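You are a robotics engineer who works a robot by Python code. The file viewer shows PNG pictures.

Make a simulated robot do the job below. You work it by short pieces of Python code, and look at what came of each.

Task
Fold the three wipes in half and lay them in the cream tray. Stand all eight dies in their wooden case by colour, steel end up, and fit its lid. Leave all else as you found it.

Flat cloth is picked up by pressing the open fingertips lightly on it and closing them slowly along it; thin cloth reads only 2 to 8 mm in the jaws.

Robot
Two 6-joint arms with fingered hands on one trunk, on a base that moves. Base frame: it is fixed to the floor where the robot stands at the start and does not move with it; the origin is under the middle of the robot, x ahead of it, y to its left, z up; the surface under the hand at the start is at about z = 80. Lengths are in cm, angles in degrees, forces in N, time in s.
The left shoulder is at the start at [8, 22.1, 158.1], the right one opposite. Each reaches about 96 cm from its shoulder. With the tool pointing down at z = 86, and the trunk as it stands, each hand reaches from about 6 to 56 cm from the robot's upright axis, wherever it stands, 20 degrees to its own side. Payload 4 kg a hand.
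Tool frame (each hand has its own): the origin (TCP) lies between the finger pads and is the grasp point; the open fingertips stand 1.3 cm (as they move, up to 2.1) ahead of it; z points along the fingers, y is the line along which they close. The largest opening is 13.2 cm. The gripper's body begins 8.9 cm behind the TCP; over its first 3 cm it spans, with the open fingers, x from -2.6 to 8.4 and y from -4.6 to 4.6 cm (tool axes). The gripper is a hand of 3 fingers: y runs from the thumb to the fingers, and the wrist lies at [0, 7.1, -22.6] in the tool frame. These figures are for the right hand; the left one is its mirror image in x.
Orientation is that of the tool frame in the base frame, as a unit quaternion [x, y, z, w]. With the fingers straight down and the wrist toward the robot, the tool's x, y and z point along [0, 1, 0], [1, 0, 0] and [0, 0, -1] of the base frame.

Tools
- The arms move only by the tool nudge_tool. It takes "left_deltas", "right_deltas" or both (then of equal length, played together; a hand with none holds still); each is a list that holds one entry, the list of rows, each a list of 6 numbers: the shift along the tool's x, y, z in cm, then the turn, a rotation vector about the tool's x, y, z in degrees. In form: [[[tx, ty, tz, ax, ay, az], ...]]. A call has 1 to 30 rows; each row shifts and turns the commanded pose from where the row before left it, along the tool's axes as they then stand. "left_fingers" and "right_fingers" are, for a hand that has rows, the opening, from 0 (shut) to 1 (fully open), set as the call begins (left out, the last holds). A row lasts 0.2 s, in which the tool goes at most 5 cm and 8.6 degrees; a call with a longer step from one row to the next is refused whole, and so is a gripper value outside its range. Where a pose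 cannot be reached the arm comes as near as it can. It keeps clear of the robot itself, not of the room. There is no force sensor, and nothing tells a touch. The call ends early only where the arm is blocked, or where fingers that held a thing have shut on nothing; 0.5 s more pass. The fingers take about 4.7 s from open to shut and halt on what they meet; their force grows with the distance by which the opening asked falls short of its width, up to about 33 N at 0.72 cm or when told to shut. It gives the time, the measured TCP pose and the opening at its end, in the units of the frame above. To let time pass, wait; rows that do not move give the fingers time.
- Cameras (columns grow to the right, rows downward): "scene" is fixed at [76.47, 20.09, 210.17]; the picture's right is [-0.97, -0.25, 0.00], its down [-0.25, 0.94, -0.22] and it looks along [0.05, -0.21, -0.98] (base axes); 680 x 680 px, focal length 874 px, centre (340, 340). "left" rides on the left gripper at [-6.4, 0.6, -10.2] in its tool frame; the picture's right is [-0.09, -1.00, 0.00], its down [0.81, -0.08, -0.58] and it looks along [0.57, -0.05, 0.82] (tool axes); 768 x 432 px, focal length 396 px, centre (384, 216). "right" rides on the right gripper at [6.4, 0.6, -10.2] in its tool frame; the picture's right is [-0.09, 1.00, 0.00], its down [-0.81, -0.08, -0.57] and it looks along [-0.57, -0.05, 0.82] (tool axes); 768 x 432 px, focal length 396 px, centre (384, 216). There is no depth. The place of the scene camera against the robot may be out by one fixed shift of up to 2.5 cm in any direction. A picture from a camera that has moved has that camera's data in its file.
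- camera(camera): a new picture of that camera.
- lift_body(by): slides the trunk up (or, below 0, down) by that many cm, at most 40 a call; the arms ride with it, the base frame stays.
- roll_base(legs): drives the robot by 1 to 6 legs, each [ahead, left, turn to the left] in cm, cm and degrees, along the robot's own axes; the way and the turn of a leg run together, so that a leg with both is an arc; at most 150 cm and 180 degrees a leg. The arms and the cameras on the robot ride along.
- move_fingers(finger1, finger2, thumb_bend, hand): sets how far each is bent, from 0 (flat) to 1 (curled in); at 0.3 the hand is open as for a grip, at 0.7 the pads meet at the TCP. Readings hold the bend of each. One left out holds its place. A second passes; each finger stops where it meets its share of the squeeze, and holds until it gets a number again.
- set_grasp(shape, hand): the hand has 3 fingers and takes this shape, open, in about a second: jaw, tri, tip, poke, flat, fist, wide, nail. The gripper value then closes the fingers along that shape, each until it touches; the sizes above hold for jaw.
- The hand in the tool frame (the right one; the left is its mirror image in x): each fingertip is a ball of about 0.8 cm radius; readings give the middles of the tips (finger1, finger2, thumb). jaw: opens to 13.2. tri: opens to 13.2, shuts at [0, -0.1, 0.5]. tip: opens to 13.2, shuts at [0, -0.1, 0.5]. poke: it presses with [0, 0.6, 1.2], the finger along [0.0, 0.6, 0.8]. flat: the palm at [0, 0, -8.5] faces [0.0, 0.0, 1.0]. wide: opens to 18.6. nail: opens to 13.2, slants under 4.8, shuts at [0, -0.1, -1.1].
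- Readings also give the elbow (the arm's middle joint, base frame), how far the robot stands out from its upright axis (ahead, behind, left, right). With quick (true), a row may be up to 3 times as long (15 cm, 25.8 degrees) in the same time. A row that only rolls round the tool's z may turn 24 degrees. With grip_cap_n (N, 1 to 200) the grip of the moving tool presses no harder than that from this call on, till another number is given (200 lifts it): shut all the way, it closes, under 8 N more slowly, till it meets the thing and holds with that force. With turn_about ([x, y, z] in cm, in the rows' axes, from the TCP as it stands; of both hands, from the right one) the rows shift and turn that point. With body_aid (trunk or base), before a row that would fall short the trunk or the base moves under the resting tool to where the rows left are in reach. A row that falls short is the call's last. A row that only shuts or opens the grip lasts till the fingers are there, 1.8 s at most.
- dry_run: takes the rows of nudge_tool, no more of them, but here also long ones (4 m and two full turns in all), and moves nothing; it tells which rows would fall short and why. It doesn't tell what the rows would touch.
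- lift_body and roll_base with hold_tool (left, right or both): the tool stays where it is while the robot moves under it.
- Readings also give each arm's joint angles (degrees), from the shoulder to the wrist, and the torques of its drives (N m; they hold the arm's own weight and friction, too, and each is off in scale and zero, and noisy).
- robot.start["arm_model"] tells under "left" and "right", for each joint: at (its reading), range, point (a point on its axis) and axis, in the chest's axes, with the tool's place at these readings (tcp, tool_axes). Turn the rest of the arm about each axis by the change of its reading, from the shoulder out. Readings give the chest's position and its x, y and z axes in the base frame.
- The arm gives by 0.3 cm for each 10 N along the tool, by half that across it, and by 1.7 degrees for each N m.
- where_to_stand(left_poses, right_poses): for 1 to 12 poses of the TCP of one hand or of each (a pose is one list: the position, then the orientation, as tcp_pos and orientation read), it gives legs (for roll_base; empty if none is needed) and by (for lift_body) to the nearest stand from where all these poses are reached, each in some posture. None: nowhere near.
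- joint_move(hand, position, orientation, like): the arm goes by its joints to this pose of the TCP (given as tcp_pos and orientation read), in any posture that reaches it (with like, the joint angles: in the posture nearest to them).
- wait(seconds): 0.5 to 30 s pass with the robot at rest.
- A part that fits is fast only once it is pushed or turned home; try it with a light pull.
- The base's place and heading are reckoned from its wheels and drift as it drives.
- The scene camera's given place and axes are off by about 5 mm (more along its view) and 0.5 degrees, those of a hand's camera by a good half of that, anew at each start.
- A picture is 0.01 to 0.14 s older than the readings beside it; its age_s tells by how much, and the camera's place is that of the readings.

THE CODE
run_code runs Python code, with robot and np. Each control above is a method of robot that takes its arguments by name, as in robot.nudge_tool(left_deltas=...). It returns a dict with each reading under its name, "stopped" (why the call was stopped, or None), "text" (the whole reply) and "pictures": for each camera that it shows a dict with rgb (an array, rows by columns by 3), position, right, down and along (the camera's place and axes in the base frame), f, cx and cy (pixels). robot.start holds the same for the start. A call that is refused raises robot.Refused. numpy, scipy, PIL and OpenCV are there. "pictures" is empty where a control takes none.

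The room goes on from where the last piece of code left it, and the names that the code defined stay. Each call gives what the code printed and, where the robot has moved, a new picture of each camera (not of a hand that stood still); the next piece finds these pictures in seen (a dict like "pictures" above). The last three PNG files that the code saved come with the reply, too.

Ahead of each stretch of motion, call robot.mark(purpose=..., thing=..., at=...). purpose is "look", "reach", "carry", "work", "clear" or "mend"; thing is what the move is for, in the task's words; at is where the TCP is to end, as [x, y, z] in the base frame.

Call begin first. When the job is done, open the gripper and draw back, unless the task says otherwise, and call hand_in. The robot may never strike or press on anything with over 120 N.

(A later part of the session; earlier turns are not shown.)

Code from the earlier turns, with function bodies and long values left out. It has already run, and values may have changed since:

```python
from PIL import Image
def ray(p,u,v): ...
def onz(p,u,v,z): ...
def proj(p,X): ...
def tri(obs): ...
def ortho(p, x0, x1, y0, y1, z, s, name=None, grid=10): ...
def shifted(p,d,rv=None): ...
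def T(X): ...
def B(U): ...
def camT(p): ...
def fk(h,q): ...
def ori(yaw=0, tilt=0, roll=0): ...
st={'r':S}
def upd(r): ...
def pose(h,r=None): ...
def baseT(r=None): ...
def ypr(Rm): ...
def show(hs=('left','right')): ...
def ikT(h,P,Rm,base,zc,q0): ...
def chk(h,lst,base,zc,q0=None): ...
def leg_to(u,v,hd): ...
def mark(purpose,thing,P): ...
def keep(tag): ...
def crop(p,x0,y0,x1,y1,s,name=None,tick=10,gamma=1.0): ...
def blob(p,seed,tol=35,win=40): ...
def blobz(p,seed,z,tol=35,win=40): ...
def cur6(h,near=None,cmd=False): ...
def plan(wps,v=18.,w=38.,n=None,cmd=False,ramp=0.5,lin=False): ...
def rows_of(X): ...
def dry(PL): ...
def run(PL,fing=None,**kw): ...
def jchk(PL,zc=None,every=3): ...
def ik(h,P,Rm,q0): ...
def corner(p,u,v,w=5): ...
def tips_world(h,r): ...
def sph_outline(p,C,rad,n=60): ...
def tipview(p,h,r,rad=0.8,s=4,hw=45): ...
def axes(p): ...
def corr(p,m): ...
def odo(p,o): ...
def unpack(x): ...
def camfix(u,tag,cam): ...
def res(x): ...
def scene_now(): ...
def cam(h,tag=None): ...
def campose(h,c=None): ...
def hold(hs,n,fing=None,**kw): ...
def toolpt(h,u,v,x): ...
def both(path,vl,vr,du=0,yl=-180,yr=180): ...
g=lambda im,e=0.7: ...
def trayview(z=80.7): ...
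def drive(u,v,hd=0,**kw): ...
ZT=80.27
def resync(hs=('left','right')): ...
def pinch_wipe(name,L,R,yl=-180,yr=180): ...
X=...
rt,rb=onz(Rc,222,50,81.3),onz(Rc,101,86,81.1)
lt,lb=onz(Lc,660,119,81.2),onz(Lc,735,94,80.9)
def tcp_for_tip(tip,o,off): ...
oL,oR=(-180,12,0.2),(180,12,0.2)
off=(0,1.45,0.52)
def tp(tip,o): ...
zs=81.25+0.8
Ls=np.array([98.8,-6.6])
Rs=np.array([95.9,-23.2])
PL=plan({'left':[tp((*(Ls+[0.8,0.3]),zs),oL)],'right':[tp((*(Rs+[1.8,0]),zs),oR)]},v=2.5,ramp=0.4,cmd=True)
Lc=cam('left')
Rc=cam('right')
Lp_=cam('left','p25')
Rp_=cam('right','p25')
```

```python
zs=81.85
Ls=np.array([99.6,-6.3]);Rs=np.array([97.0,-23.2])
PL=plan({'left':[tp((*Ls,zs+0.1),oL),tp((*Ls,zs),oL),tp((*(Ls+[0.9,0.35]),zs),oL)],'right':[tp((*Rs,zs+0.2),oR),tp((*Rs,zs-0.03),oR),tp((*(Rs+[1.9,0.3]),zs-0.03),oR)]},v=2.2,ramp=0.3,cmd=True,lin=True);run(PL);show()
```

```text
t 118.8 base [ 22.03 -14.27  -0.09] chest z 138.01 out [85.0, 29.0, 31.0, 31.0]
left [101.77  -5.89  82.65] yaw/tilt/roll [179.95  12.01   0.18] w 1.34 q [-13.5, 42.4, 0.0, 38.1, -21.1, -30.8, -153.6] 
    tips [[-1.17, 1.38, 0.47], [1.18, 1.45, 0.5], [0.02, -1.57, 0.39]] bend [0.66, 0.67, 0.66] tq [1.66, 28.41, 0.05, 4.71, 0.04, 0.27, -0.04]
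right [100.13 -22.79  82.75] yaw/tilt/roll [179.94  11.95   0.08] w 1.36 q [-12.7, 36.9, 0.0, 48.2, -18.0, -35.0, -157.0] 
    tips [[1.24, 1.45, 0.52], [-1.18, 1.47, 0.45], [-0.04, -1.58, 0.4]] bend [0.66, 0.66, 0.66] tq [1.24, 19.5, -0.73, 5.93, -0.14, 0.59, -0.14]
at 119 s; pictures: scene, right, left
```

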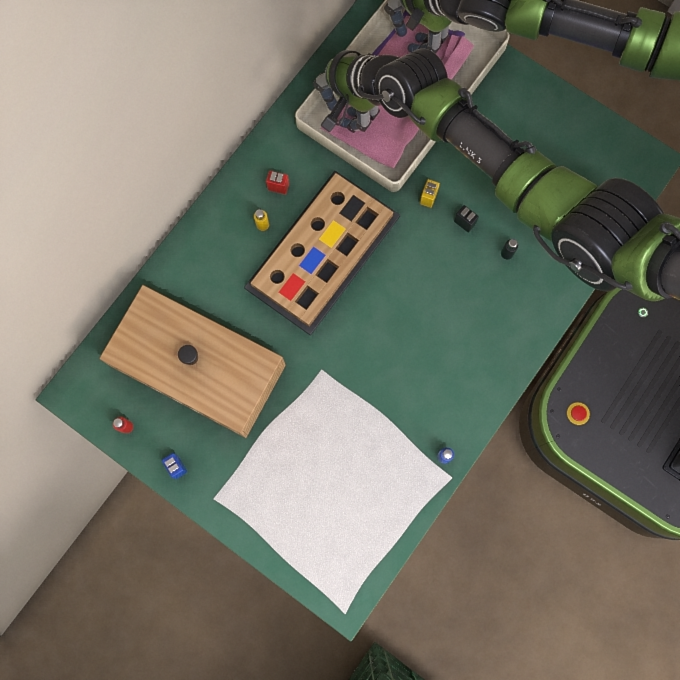

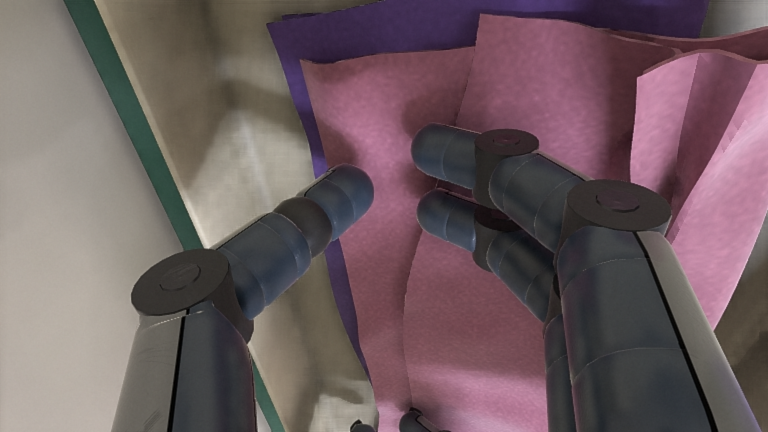

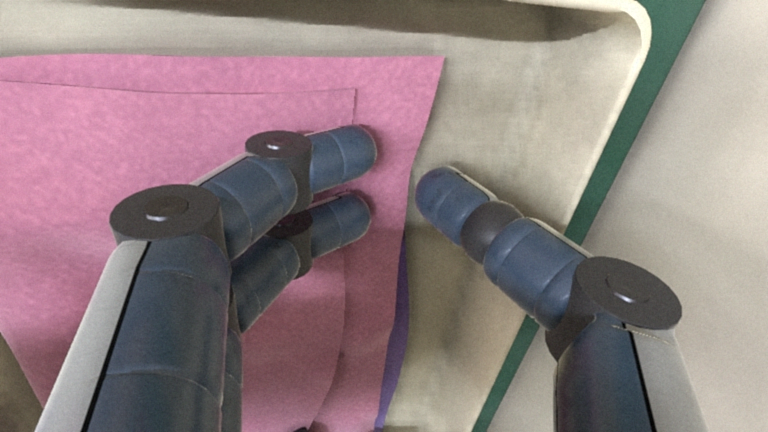

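```python
P27=keep('p27');Lp_,Rp_=Lc,Rc;Lc=cam('left');Rc=cam('right')
print('R top',tri([(Rc,481,13),(Rp_,441,26)]),'L top',tri([(Lc,356,88),(Lp_,385,77)]))
for h in('left','right'):
    p,Rm=campose(h);print(h,np.array(st['r'][h+'_fingertips'])@Rm.T+p)
zs=81.6
Ls=np.array([99.5,-6.3]);Rs=np.array([97.0,-23.2])
PL=plan({'left':[tp((*Ls,81.95),oL),tp((*Ls,zs),oL),tp((*(Ls+[0.8,0.3]),zs),oL)],'right':[tp((*Rs,81.95),oR),tp((*Rs,zs-0.03),oR),tp((*(Rs+[1.2,0.2]),zs-0.03),oR)]},v=2.2,ramp=0.3,cmd=True,lin=True);run(PL);show()
```

```text
R top (array([ 97.76, -27.27,  79.86]), [0.018527256262630545, 0.018527256262624123]) L top (array([100.91,  -3.43,  80.45]), [0.03528385151414907, 0.03528385151414422])
left [[100.52  -4.74  81.95]
 [100.46  -7.09  81.89]
 [103.39  -5.93  82.63]]
right [[ 98.88 -24.13  81.85]
 [ 98.85 -21.71  81.92]
 [101.82 -22.85  82.6 ]]
t 121.2 base [ 22.03 -14.27  -0.09] chest z 138.02 out [84.0, 29.0, 31.0, 31.0]
left [101.54  -6.    82.53] yaw/tilt/roll [179.95  12.01   0.18] w 1.38 q [-13.6, 42.0, 0.0, 38.5, -21.2, -30.9, -153.4] 
    tips [[-1.16, 1.54, 0.5], [1.18, 1.45, 0.5], [0.02, -1.57, 0.39]] bend [0.66, 0.66, 0.66] tq [1.93, 27.04, -0.08, 4.13, -0.16, 0.23, -0.07]
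right [ 99.48 -22.84  82.53] yaw/tilt/roll [179.93  12.04   0.02] w 1.41 q [-12.8, 35.5, 0.0, 50.2, -17.8, -35.6, -157.2] 
    tips [[1.18, 1.52, 0.51], [-1.18, 1.47, 0.45], [-0.04, -1.58, 0.4]] bend [0.66, 0.66, 0.66] tq [1.46, 19.17, -0.63, 5.78, -0.25, 0.69, -0.08]
at 121 s; pictures: scene, right
```

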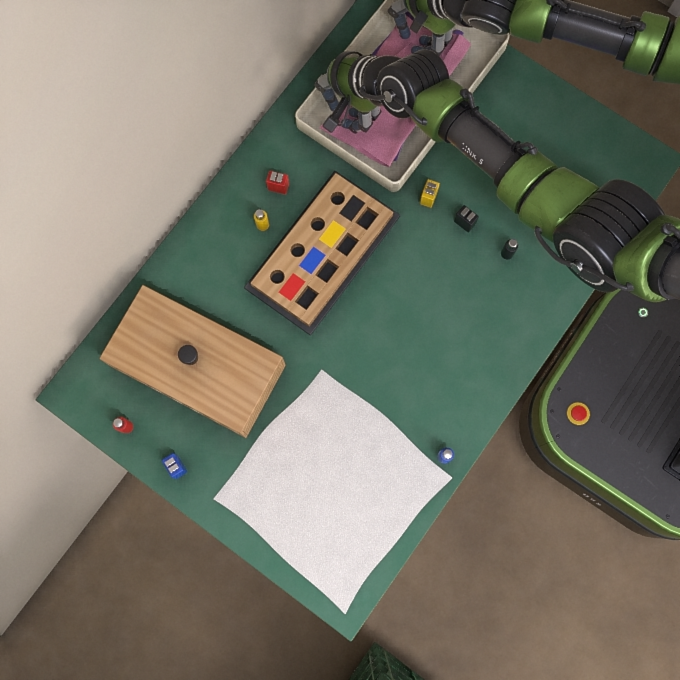

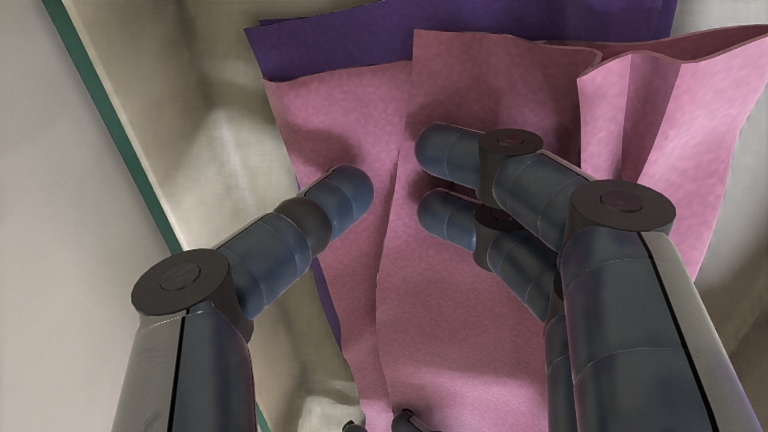

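```python
def snap(h):
    r=robot.camera(camera=h);seen[h]=r['pictures'][h];return r
snap('left');P28=keep('p28');Lc=cam('left');Rc=cam('right')
print('R top',onz(Rc,414,29,81.06),'bot',onz(Rc,263,80,80.9),'purple',onz(Rc,244,29,80.85),'pleat',onz(Rc,577,78,83.3))
Image.fromarray(Lc['rgb']).save('b.png')
trayview(81.0)
```

```text
R top [ 98.86 -27.29  81.06] bot [103.83 -26.04  80.9 ] purple [104.04 -27.54  80.85] pleat [ 95.02 -26.52  83.3 ]
at 121 s; pictures: b.png, a.png
```

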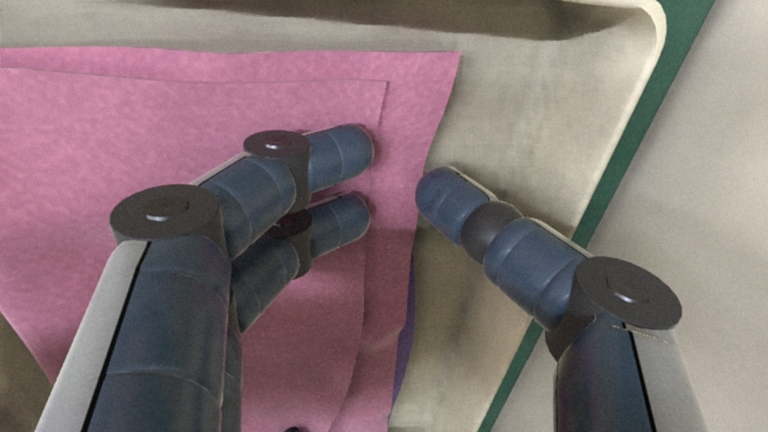

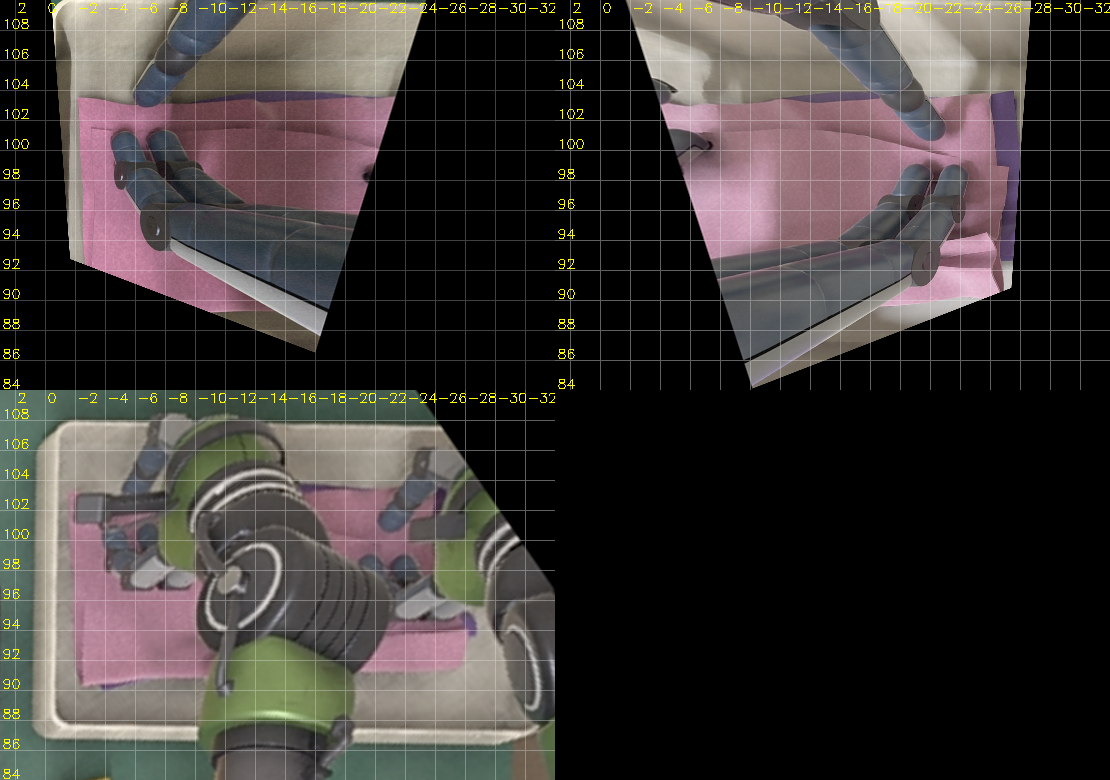

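```python
mark('work','pink wipe',(101.7,-23.2,82.2))
upd(robot.lift_body(by=-10,hold_tool='both'));show()
oP=(180,-2.5,0.2)
Pp=tcp_for_tip((97.4,-23.5,81.65),oP,(0,2.72,0.52));print(Pp)
PL=plan({'left':[tp((101.1,-5.75,81.62),oL),tp((101.9,-5.5,81.62),oL),tp((102.4,-5.35,81.62),oL),tp((102.4,-5.35,81.62),oL)],
 'right':[(99.6,-23.1,83.4,180,10,0.2),(Pp[0],Pp[1],83.4,180,2,0.2),(Pp[0],Pp[1],82.9,*oP),(*Pp,*oP)]},v=3,w=20,ramp=0.4,cmd=True);jchk(PL)
d=robot.dry_run(**{h+'_deltas':[rows_of(X)] for h,X in PL.items()});print(d['text'])
print(len(PL['left']))
```

```text
t 123.6 base [ 22.03 -14.27  -0.09] chest z 128.04 out [84.0, 29.0, 31.0, 31.0]
left [101.55  -6.01  82.57] yaw/tilt/roll [179.95  12.01   0.18] w 1.33 q [-13.6, 39.3, 0.0, 60.4, -14.3, -49.1, -162.3] 
    tips [[-1.16, 1.54, 0.5], [1.18, 1.45, 0.5], [0.02, -1.57, 0.39]] bend [0.66, 0.66, 0.66] tq [1.14, 27.03, 0.0, 4.36, -0.13, 0.47, 0.03]
right [ 99.41 -22.84  82.57] yaw/tilt/roll [179.94  11.95   0.08] w 1.44 q [-12.9, 34.6, 0.0, 68.5, -13.0, -52.4, -163.8] 
    tips [[1.18, 1.52, 0.51], [-1.18, 1.47, 0.45], [-0.04, -1.58, 0.4]] bend [0.66, 0.66, 0.66] tq [0.75, 18.6, -0.72, 6.19, -0.22, 0.63, -0.11]
[100.14 -23.5   82.05]
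left max err 0.00 min [ -13.   39.    0.   52.  -14.  -49. -163.] max [ -12.   44.    0.   59.  -14.  -45. -163.] step [0. 1. 0. 2. 0. 1. 0.]
right max err 0.00 min [ -13.   35.    0.   46.  -13.  -60. -167.] max [ -11.   48.    0.   67.   -8.  -52. -164.] step [1. 3. 0. 6. 1. 2. 1.]
every row is in reach
left fingertips at the last pose, as now bent (base frame): [[94.4, -39.6, 81.7], [93.7, -41.9, 81.7], [96.8, -41.8, 82.4]]
right fingertips at the last pose, as now bent (base frame): [[83.8, -57.4, 81.8], [84.7, -55.1, 81.8], [87.0, -57.3, 81.7]]
10
at 124 s; pictures: scene
```

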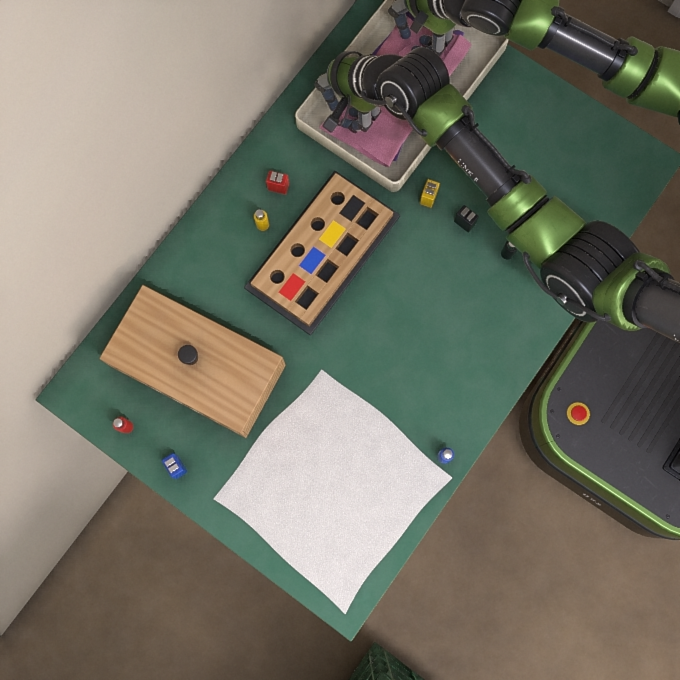

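```python
PL=plan({'right':[(99.6,-23.1,83.4,180,10,0.2),(Pp[0],Pp[1],83.4,180,2,0.2),(Pp[0],Pp[1],82.9,*oP),(*Pp,*oP)]},v=3,w=20,ramp=0.4,cmd=True)
run(PL,fing=0.295);show(['right']);snap('right');A0=cam('right')
k=np.array([0,.1,.28,.46,.64,.82,.95,1,1])
L0_=cur6('left',-180,True)
X={'left':np.array([L0_+np.r_[2.0*s,0.7*s,0,0,0,0] for s in k]),'right':np.array([np.r_[Pp+[1.45*s,0.2*s,0],oP] for s in k])}
run(X,fing={'left':None,'right':0.075});show()
Image.fromarray(A0['rgb']).save('a.png')
```

```text
t 125.9 base [ 22.03 -14.27  -0.09] chest z 128.05 out [85.0, 29.0, 31.0, 30.0]
right [100.08 -23.31  82.21] yaw/tilt/roll [179.95  -2.48   0.05] w 4.05 q [-11.2, 47.3, 0.0, 48.8, -8.2, -59.3, -166.7] 
    tips [[1.18, 2.79, 0.47], [-1.14, 2.79, 0.49], [-0.06, -2.85, 0.37]] bend [0.58, 0.58, 0.58] tq [0.82, 20.13, -0.33, 6.39, -0.14, 0.48, -0.06]
t 128.1 base [ 22.03 -14.26  -0.09] chest z 128.05 out [86.0, 29.0, 31.0, 30.0]
left [103.51  -5.33  82.58] yaw/tilt/roll [179.94  12.1    0.11] w 1.22 q [-12.6, 43.0, 0.0, 53.6, -13.8, -45.8, -162.7] 
    tips [[-1.21, 1.47, 0.48], [1.22, 1.37, 0.62], [-0.06, -1.41, 0.46]] bend [0.66, 0.66, 0.66] tq [2.32, 26.63, -0.04, 4.48, -0.54, 0.59, -0.05]
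right [101.56 -23.11  82.28] yaw/tilt/roll [179.95  -2.48   0.05] w 0.26 q [-11.1, 51.6, 0.0, 40.7, -8.5, -55.5, -166.1] 
    tips [[1.15, 0.58, 0.36], [-1.25, 0.6, 0.38], [0.01, -0.67, 0.19]] bend [0.71, 0.71, 0.74] tq [1.19, 21.16, -0.47, 5.33, -0.25, 0.14, -0.16]
at 128 s; pictures: scene, right, left, a.png
```

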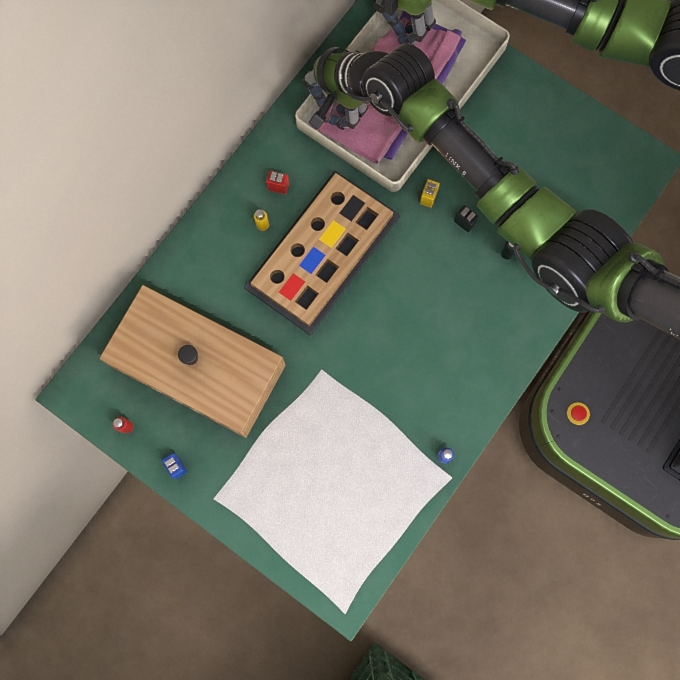

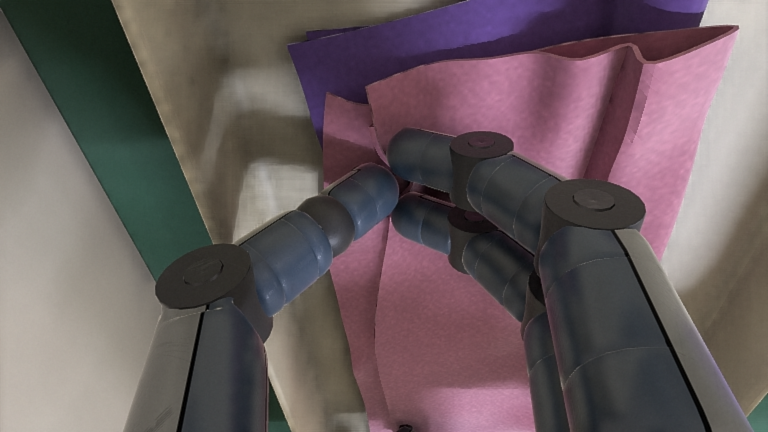

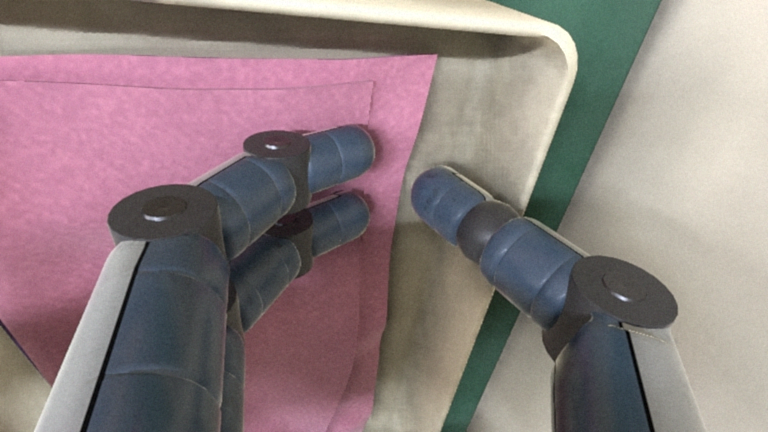

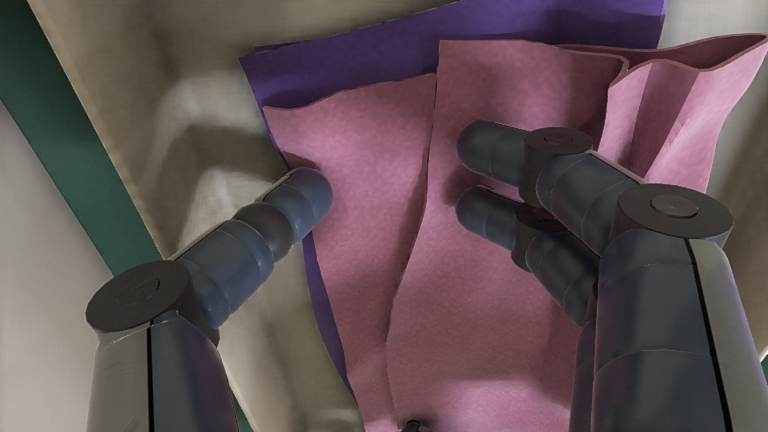

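```python
P29=keep('p29')
mark('clear','pink wipe',(96,-23.3,88))
Lq=cur6('left',-180,True);Rq=cur6('right',180,True)
dl=[(0,0),(-0.1,0.5),(-0.5,1.3),(-1.3,2.4),(-2.5,3.7),(-4,5),(-5.3,5.9),(-6,6.3)]
dr=[(0,0),(0,0.45),(0,1.0),(-0.2,1.9),(-1,3.2),(-2.4,4.8),(-3.6,6),(-4.2,6.6)]
X={'left':np.array([Lq+np.r_[a_,0,b_,0,-b_*1.2,0] for a_,b_ in dl]),'right':np.array([Rq+np.r_[a_,0,b_,0,b_*1.0,0] for a_,b_ in dr])}
run(X,fing={'left':None,'right':0.2});show()
chk('left',[((69.7,52.2,81.4),(-170,-1,0)),((69.7,52.2,91),(-168,0,0)),((69.7,52.2,97),(-168,5,0)),((75,47,102),(-172,10,0))],(22,31,0),128)
chk('right',[((68,33.3,81.4),(180,-1,0)),((68,33.3,97),(180,5,0)),((75,28,102),(180,10,0))],(22,31,0),128)
chk('right',[((90,-24.7,102),(180,10,0)),((105,-24.7,97),(180,15,0)),((91,-24.7,85),(180,0,0))],(22,-14.3,0),128)
chk('left',[((90,-5.8,102),(180,10,0)),((105,-5.8,97),(180,15,0)),((91,-5.8,85),(180,0,0))],(22,-14.3,0),128)
```

```text
t 130.6 base [ 22.03 -14.27  -0.09] chest z 128.05 out [81.0, 29.0, 31.0, 31.0]
left [97.53 -5.31 88.78] yaw/tilt/roll [179.95   4.45  -0.02] w 1.26 q [-13.2, 39.1, 0.0, 73.5, -9.8, -69.0, -167.1] 
    tips [[-1.21, 1.38, 0.5], [1.22, 1.37, 0.62], [-0.11, -1.53, 0.41]] bend [0.66, 0.66, 0.66] tq [1.01, 27.46, -0.07, 4.25, -0.13, 0.32, 0.03]
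right [ 97.32 -23.18  88.8 ] yaw/tilt/roll [179.79   4.29  -0.06] w 2.58 q [-12.4, 38.4, 0.0, 74.8, -9.4, -69.6, -167.5] 
    tips [[1.19, 2.06, 0.44], [-1.1, 2.04, 0.54], [-0.04, -2.3, 0.39]] bend [0.62, 0.62, 0.62] tq [1.07, 19.65, -0.55, 5.67, -0.15, 0.43, -0.05]
left (69.7, 52.2, 81.4) (-170, -1, 0) err 0.00 [  -4.   -4.    0.  124.   -9.  -82. -168.] elbow [31. 53. 90.]
left (69.7, 52.2, 91) (-168, 0, 0) err 0.00 [  -4.    4.    0.  133.  -10.  -99. -169.] elbow [36. 53. 91.]
left (69.7, 52.2, 97) (-168, 5, 0) err 0.00 [  -4.    9.    0.  140.  -11. -105. -170.] elbow [39. 52. 92.]
left (75, 47, 102) (-172, 10, 0) err 0.00 [ -12.   20.    0.  134.  -15. -105. -170.] elbow [45. 50. 94.]
right (68, 33.3, 81.4) (180, -1, 0) err 0.00 [ -38.    6.    0.  113.  -23.  -87. -147.] elbow [35. 14. 91.]
right (68, 33.3, 97) (180, 5, 0) err 0.00 [ -40.   17.    0.  127.  -28. -106. -157.] elbow [41. 18. 93.]
right (75, 28, 102) (180, 10, 0) err 0.00 [ -29.   24.    0.  127.  -23. -104. -166.] elbow [46. 18. 95.]
right (90, -24.7, 102) (180, 10, 0) err 0.00 [ -13.   36.    0.  104.  -10.  -90. -171.] elbow [ 54. -31. 100.]
right (105, -24.7, 97) (180, 15, 0) err 0.00 [ -11.   48.    0.   67.  -10.  -61. -169.] elbow [ 59. -31. 106.]
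right (91, -24.7, 85) (180, 0, 0) err 0.00 [ -12.   30.    0.   84.   -8.  -75. -168.] elbow [ 51. -32.  97.]
left (90, -5.8, 102) (180, 10, 0) err 0.00 [ -16.   36.    0.  102.  -12.  -90. -170.] elbow [ 54.   1. 100.]
left (105, -5.8, 97) (180, 15, 0) err 0.00 [ -12.   49.    0.   66.  -12.  -61. -167.] elbow [ 60.   1. 106.]
left (91, -5.8, 85) (180, 0, 0) err 0.00 [ -14.   31.    0.   83.   -9.  -74. -166.] elbow [51.  2. 98.]
at 131 s; pictures: scene, right, left
```

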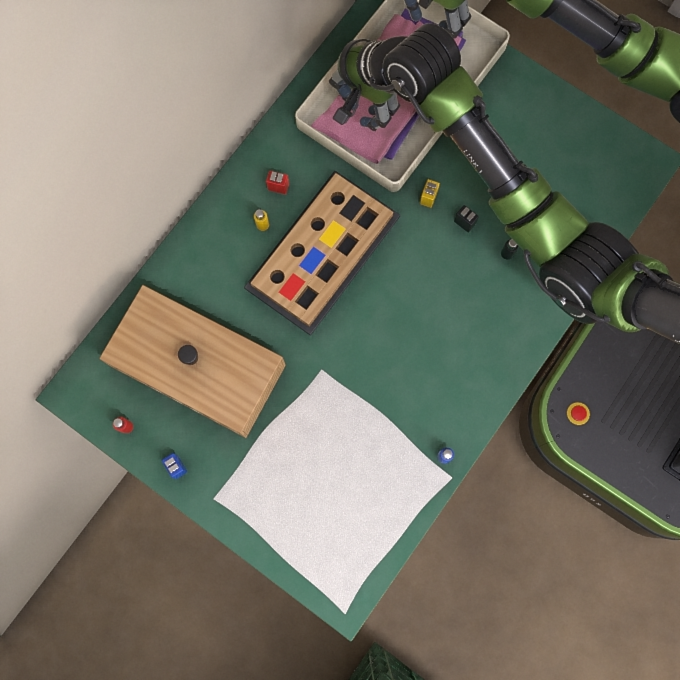

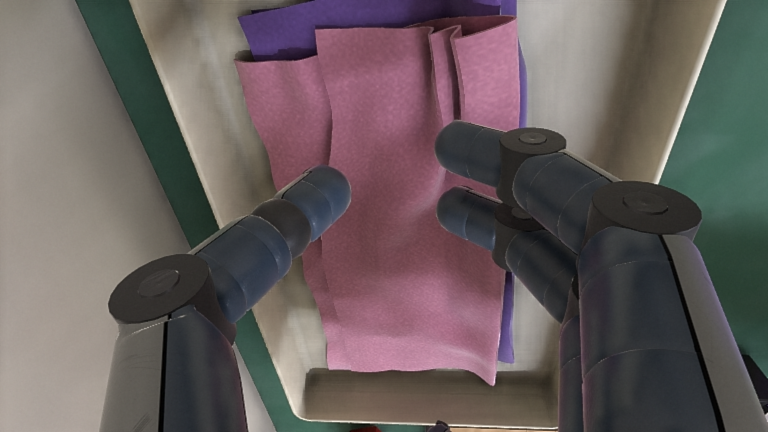

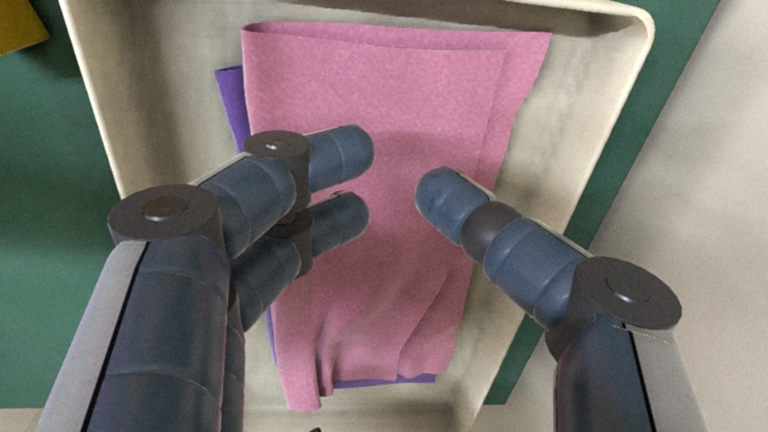

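```python
P30=keep('p30');Lc=cam('left');Rc=cam('right')
print('R top',tri([(Rc,315,29),(Lc,399,379)]),onz(Rc,315,29,81.1),'bot',onz(Rc,233,60,81.0),'fold',tri([(Rc,517,16),(Lc,318,410)]),'purple',onz(Rc,238,17,80.85))
print('L top',onz(Lc,507,50,81.1),'bot',onz(Lc,552,33,80.8),'fold',tri([(Lc,241,30),(Rc,493,386)]))
A=ortho(Lc,86,110,-32,2,81.1,22,None,2);Bm=ortho(Rc,86,110,-32,2,81.1,22,None,2)
Image.fromarray(np.vstack([A,g(Bm)])).save('a.png')
crop(Rc,220,0,540,160,3,'b.png',20,0.6)
```

```text
R top (array([101.  , -26.82,  81.02]), [0.13525903629040062, 0.1352590362903986]) [100.84 -26.84  81.1 ] bot [104.88 -25.86  81.  ] fold (array([ 94.06, -27.01,  83.53]), [1.0339456561972304, 1.0339456561972533]) purple [104.16 -27.55  80.85]
L top [102.9   -2.48  81.1 ] bot [104.8   -1.71  80.8 ] fold (array([92.15, -2.37, 82.35]), [0.008203816191999145, 0.008203816192004864])
at 131 s; pictures: a.png, b.png
```

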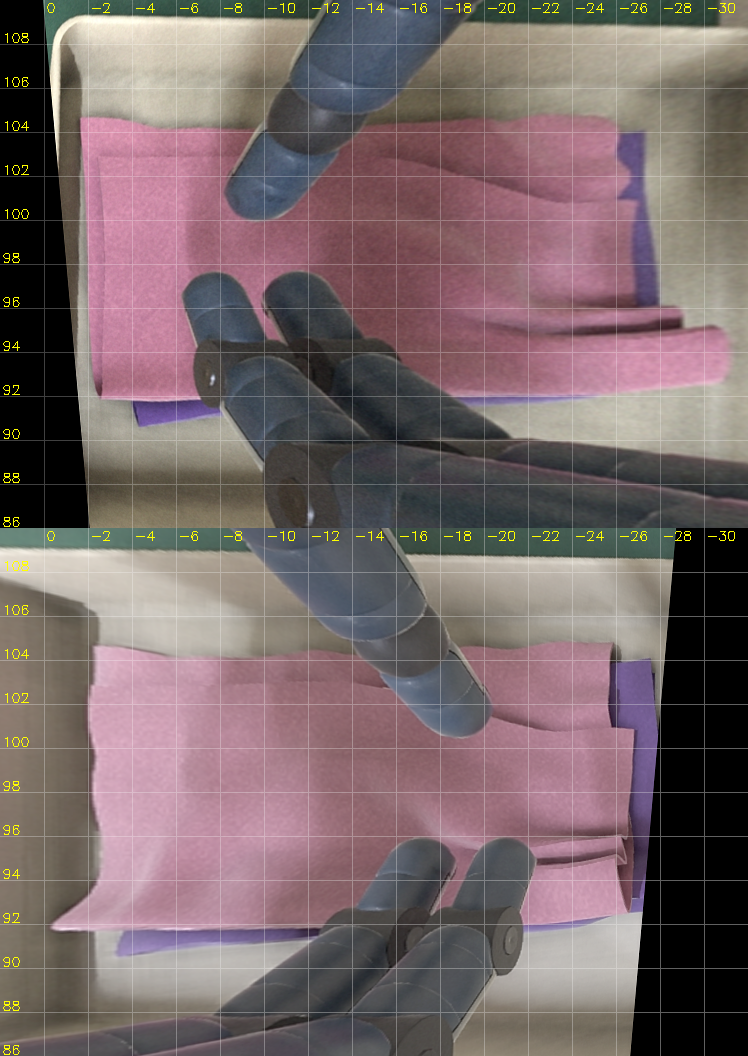

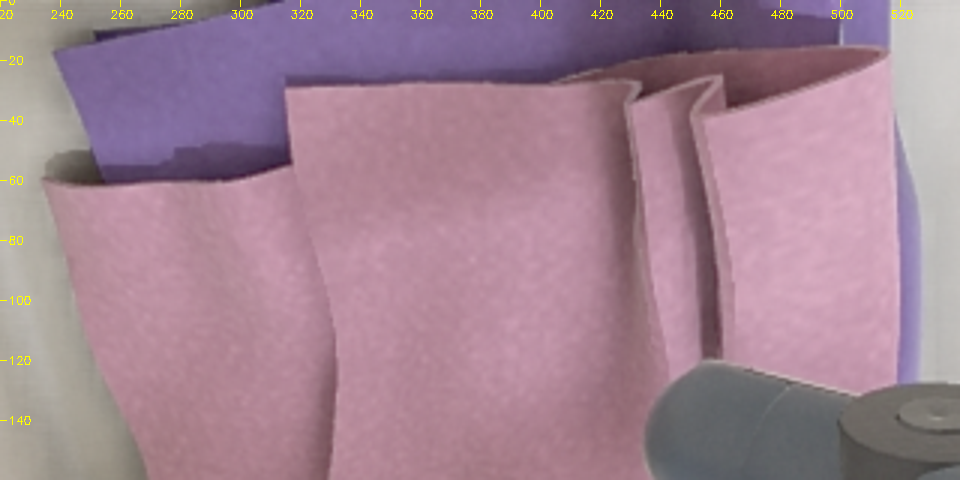

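```python
mark('mend','pink wipe',(102.3,-23.4,82.1))
Pp=tcp_for_tip((97.9,-23.7,81.67),oP,(0,3.0,0.5));print(Pp)
PL=plan({'right':[(Pp[0],Pp[1],84,180,-1,0.2),(Pp[0],Pp[1],82.8,*oP),(*Pp,*oP)]},v=6,w=20,ramp=0.6,cmd=True);jchk(PL)
run(PL,fing=0.335);show(['right'])
k=np.array([0,.1,.28,.46,.64,.82,.95,1,1])
run({'right':np.array([np.r_[Pp+[1.45*s,0.3*s,0],oP] for s in k])},fing=0.12);show(['right']);snap('right');Image.fromarray(seen['right']['rgb']).save('a.png')
mark('clear','pink wipe',(102,-23.4,85.5))
PL=plan({'right':[(Pp[0]+1.45,Pp[1]+.3,83.5,180,-2,0.2),(Pp[0]+0.5,Pp[1]+.3,85.5,180,0,0.2)]},v=5,ramp=0.4,cmd=True);run(PL);show(['right'])
```

```text
[100.92 -23.7   82.04]
right max err 0.00 min [ -13.   39.    0.   42.   -9.  -69. -167.] max [ -11.   50.    0.   73.   -8.  -56. -167.] step [0. 2. 0. 5. 0. 2. 0.]
t 133.4 base [ 22.03 -14.27  -0.09] chest z 128.05 out [86.0, 29.0, 31.0, 30.0]
right [100.88 -23.51  82.23] yaw/tilt/roll [179.79  -2.23   0.02] w 4.34 q [-10.9, 49.1, 0.0, 45.4, -8.2, -57.4, -166.6] 
    tips [[1.17, 2.92, 0.56], [-1.11, 3.0, 0.42], [0.07, -3.04, 0.37]] bend [0.57, 0.57, 0.57] tq [-0.03, 20.83, -0.71, 4.98, -0.13, 0.38, 0.02]
t 135.5 base [ 22.03 -14.26  -0.09] chest z 128.05 out [86.0, 29.0, 31.0, 30.0]
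right [102.34 -23.22  82.22] yaw/tilt/roll [179.79  -2.38  -0.01] w 0.83 q [-10.9, 54.0, 0.0, 36.0, -8.6, -53.1, -165.9] 
    tips [[1.08, 1.09, 0.34], [-1.13, 0.94, 0.37], [0.05, -0.91, 0.23]] bend [0.69, 0.69, 0.68] tq [1.59, 22.27, -0.97, 6.33, -0.28, 1.08, 0.02]
t 137.4 base [ 22.03 -14.26  -0.09] chest z 128.05 out [85.0, 29.0, 31.0, 30.0]
right [101.35 -23.23  85.59] yaw/tilt/roll [179.79  -0.09   0.07] w 1.63 q [-11.3, 48.3, 0.0, 52.3, -8.5, -61.3, -167.0] 
    tips [[1.19, 1.45, 0.53], [-1.22, 1.66, 0.55], [-0.01, -1.72, 0.37]] bend [0.66, 0.65, 0.65] tq [1.1, 22.37, -0.94, 6.27, -0.09, 0.48, -0.12]
at 137 s; pictures: scene, right, a.png
```

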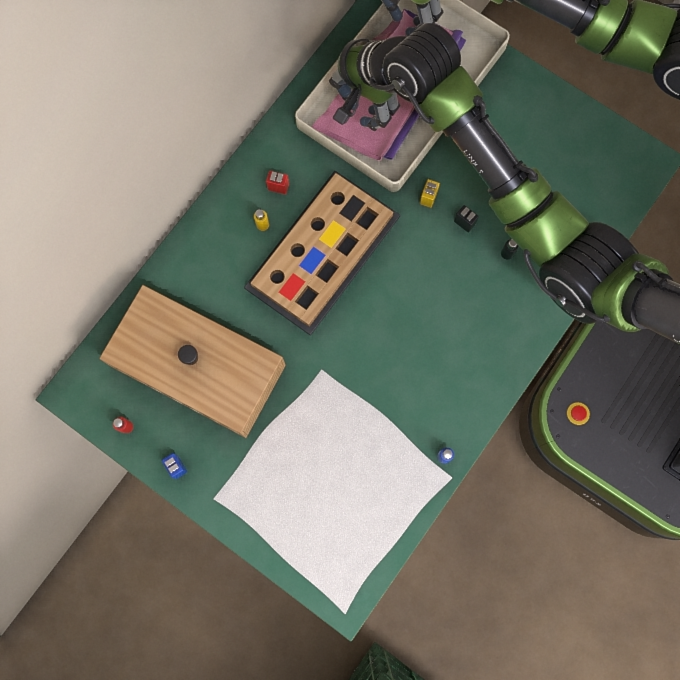

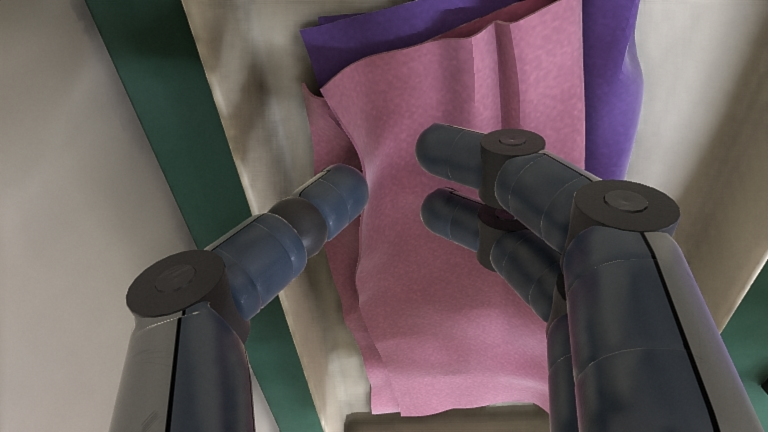

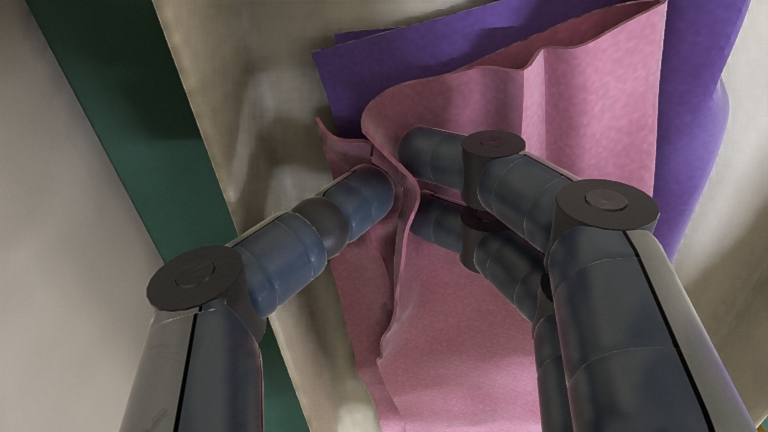

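```python
P31=keep('p31')
mark('reach','white wipe',(68.5,52.2,81.3))
PL=plan({'left':[(92,-3.5,91.5,-178,3,0),(68.6,6.9,91.5,-169,0,0)],'right':[(93,-21.5,91.5,180,2,0),(67,-12,91.5,180,0,0)]},v=16,ramp=0.7,cmd=True);jchk(PL)
d=robot.dry_run(**{h+'_deltas':[rows_of(X)] for h,X in PL.items()});print(d['text'])
if 'short' not in d['text']:
    run(PL,fing=0.37);drive(22,31,0);show()
```

```text
left max err 0.00 min [ -13.    3.    0.   73.  -11. -100. -170.] max [  -4.   39.    0.  136.  -10.  -69. -167.] step [1. 3. 0. 5. 0. 3. 0.]
right max err 0.00 min [ -40.   12.    0.   50.  -25. -102. -167.] max [ -11.   49.    0.  124.   -8.  -60. -153.] step [3. 4. 0. 9. 2. 5. 2.]
every row is in reach
left fingertips at the last pose, as now bent (base frame): [[65.5, -16.0, 91.0], [65.1, -18.4, 90.9], [68.2, -17.7, 91.1]]
right fingertips at the last pose, as now bent (base frame): [[56.8, -35.0, 91.1], [57.5, -32.7, 91.1], [60.2, -35.0, 91.2]]
t 143.7 base [22.14 31.52  0.51] chest z 128.04 out [53.0, 29.0, 30.0, 32.0]
left [68.36 52.6  91.46] yaw/tilt/roll [-168.68    0.09   -0.31] w 4.82 q [-5.1, 3.3, 0.0, 135.8, -10.3, -99.8, -169.4] 
    tips [[-1.22, 3.23, 0.54], [1.15, 3.29, 0.58], [0.08, -3.32, 0.41]] bend [0.55, 0.55, 0.55] tq [0.75, 10.78, 0.01, 3.42, 0.02, 0.18, 0.03]
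right [66.83 33.88 91.53] yaw/tilt/roll [179.88  -0.1   -0.35] w 4.91 q [-39.4, 12.0, 0.0, 124.1, -24.9, -102.1, -153.1] 
    tips [[1.12, 3.25, 0.38], [-1.17, 3.18, 0.51], [0.03, -3.32, 0.4]] bend [0.56, 0.55, 0.55] tq [1.1, 10.4, -0.66, 5.34, -0.38, 0.32, -0.18]
at 144 s; pictures: scene, right, left
```

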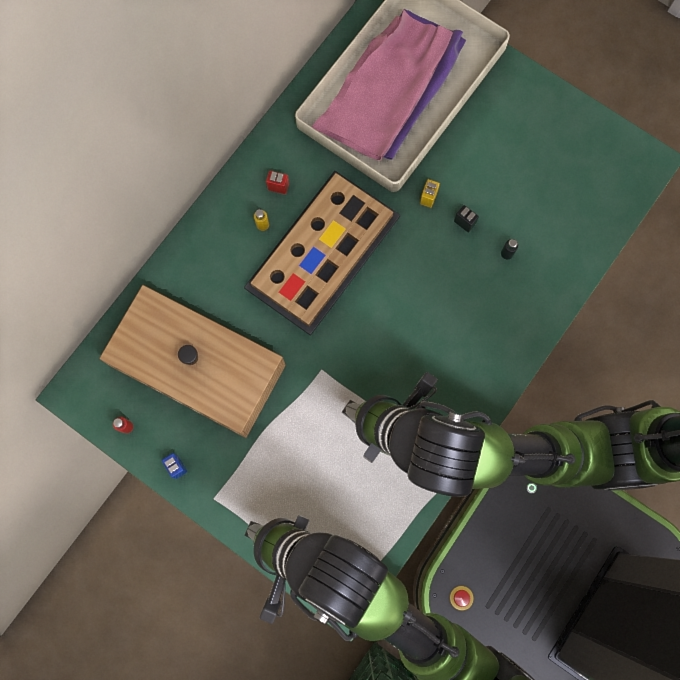

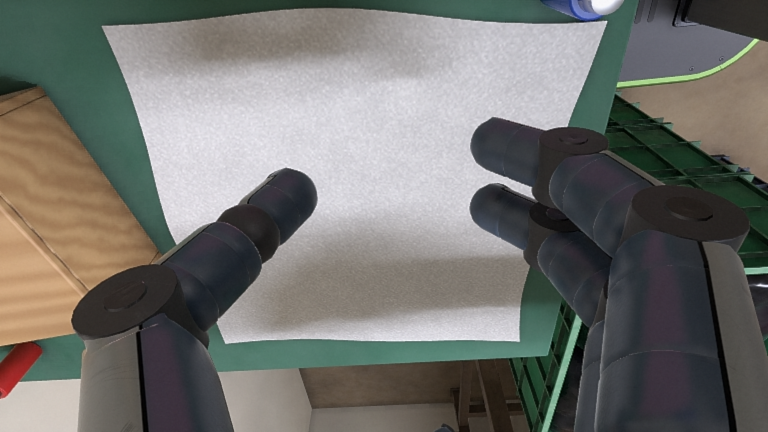

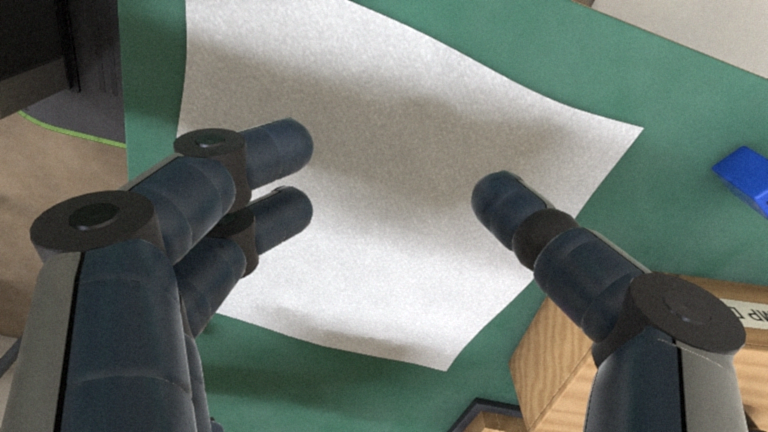

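```python
P32=keep('p32');Lc=cam('left');Rc=cam('right')
print('FR',onz(Rc,102,26,ZT),onz(Lc,446,371,ZT),'NR',onz(Rc,607,21,ZT),'FL',onz(Lc,644,128,ZT),onz(Rc,224,343,ZT),'NL',onz(Rc,520,342,ZT))
A=ortho(Lc,52,86,26,62,ZT,15,None,2);Bm=ortho(Rc,52,86,26,62,ZT,15,None,2)
Image.fromarray(np.hstack([A,Bm])).save('a.png')
ortho(scene_now(),84,110,-34,3,81.1,25,'b.png',2)
```

```text
FR [80.89 29.54 80.27] [80.91 29.51 80.27] NR [55.77 31.67 80.27] FL [82.82 54.35 80.27] [82.84 54.29 80.27] NL [57.54 56.62 80.27]
at 144 s; pictures: a.png, b.png
```

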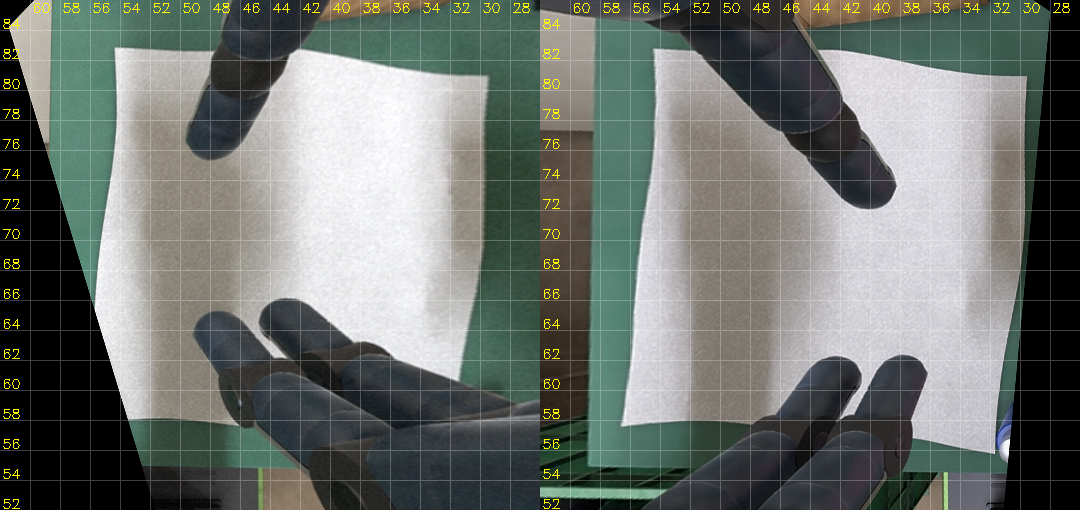

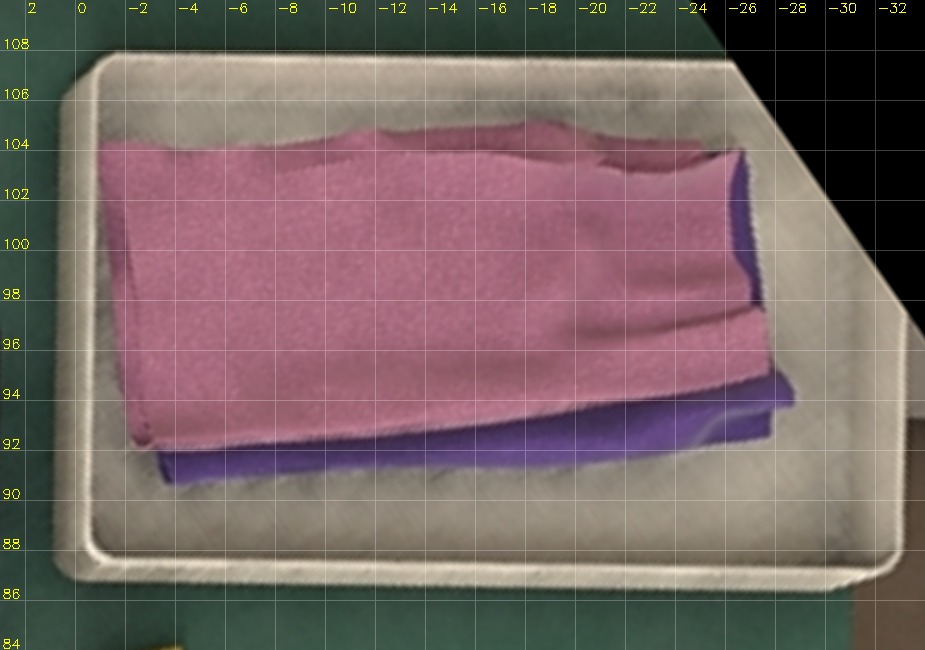

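```python
resync()
Lw,Rw=(69.15,52.4),(67.35,33.0)
mark('reach','white wipe',(*Lw,81.28))
PL=plan({'left':[(*Lw,83,-171.5,-1,0),(*Lw,81.27,-172,-1,0)],'right':[(*Rw,83,177,-1,0),(*Rw,81.27,177,-1,0)]},v=7,ramp=0.7,cmd=True);jchk(PL);run(PL);show()
mark('work','white wipe',(*Lw,97))
hold(('left','right'),6,0.0);show()
```

```text
left max err 0.00 min [  -5.   -5.    0.  125.  -10. -100. -170.] max [  -5.    3.    0.  136.   -8.  -82. -169.] step [0. 1. 0. 2. 0. 2. 0.]
right max err 0.00 min [ -39.    4.    0.  115.  -25. -102. -153.] max [ -38.   12.    0.  124.  -25.  -88. -145.] step [0. 1. 0. 1. 0. 2. 1.]
t 146.2 base [22.14 31.52  0.51] chest z 128.07 out [54.0, 29.0, 30.0, 32.0]
left [69.13 52.24 81.55] yaw/tilt/roll [-171.93   -0.83   -0.04] w 4.83 q [-4.4, -4.5, 0.0, 124.6, -7.8, -81.6, -169.4] 
    tips [[-1.22, 3.23, 0.54], [1.15, 3.29, 0.58], [0.08, -3.32, 0.41]] bend [0.55, 0.55, 0.55] tq [1.07, 5.07, 0.09, 2.57, 0.47, -0.2, 0.06]
right [67.32 32.93 81.55] yaw/tilt/roll [176.99  -0.67   0.06] w 4.93 q [-38.1, 4.4, 0.0, 114.6, -24.8, -87.6, -144.5] 
    tips [[1.12, 3.25, 0.38], [-1.17, 3.18, 0.51], [0.04, -3.25, 0.38]] bend [0.56, 0.55, 0.55] tq [0.58, 6.72, -0.24, 4.35, -0.26, 0.08, -0.05]
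t 150.2 base [22.14 31.52  0.51] chest z 128.05 out [53.0, 29.0, 30.0, 32.0]
left [69.09 52.21 81.44] yaw/tilt/roll [-171.93   -0.98   -0.08] w 0.54 q [-4.3, -4.4, 0.0, 124.3, -7.7, -81.6, -169.5] 
    tips [[-1.2, -0.75, 0.0], [1.24, -0.83, 0.01], [-0.06, -1.06, -0.25]] bend [0.77, 0.77, 0.65] tq [1.87, 7.23, 0.1, 3.3, -0.28, 0.25, -0.08]
right [67.26 32.91 81.62] yaw/tilt/roll [176.99  -0.83   0.04] w 0.54 q [-38.1, 4.5, 0.0, 114.6, -24.7, -87.9, -144.6] 
    tips [[1.22, -0.03, 0.22], [-1.18, -0.07, 0.14], [0.0, -0.52, -0.06]] bend [0.74, 0.74, 0.68] tq [1.47, 7.26, -0.57, 3.57, -0.4, 0.4, -0.1]
at 150 s; pictures: scene, right, left
```

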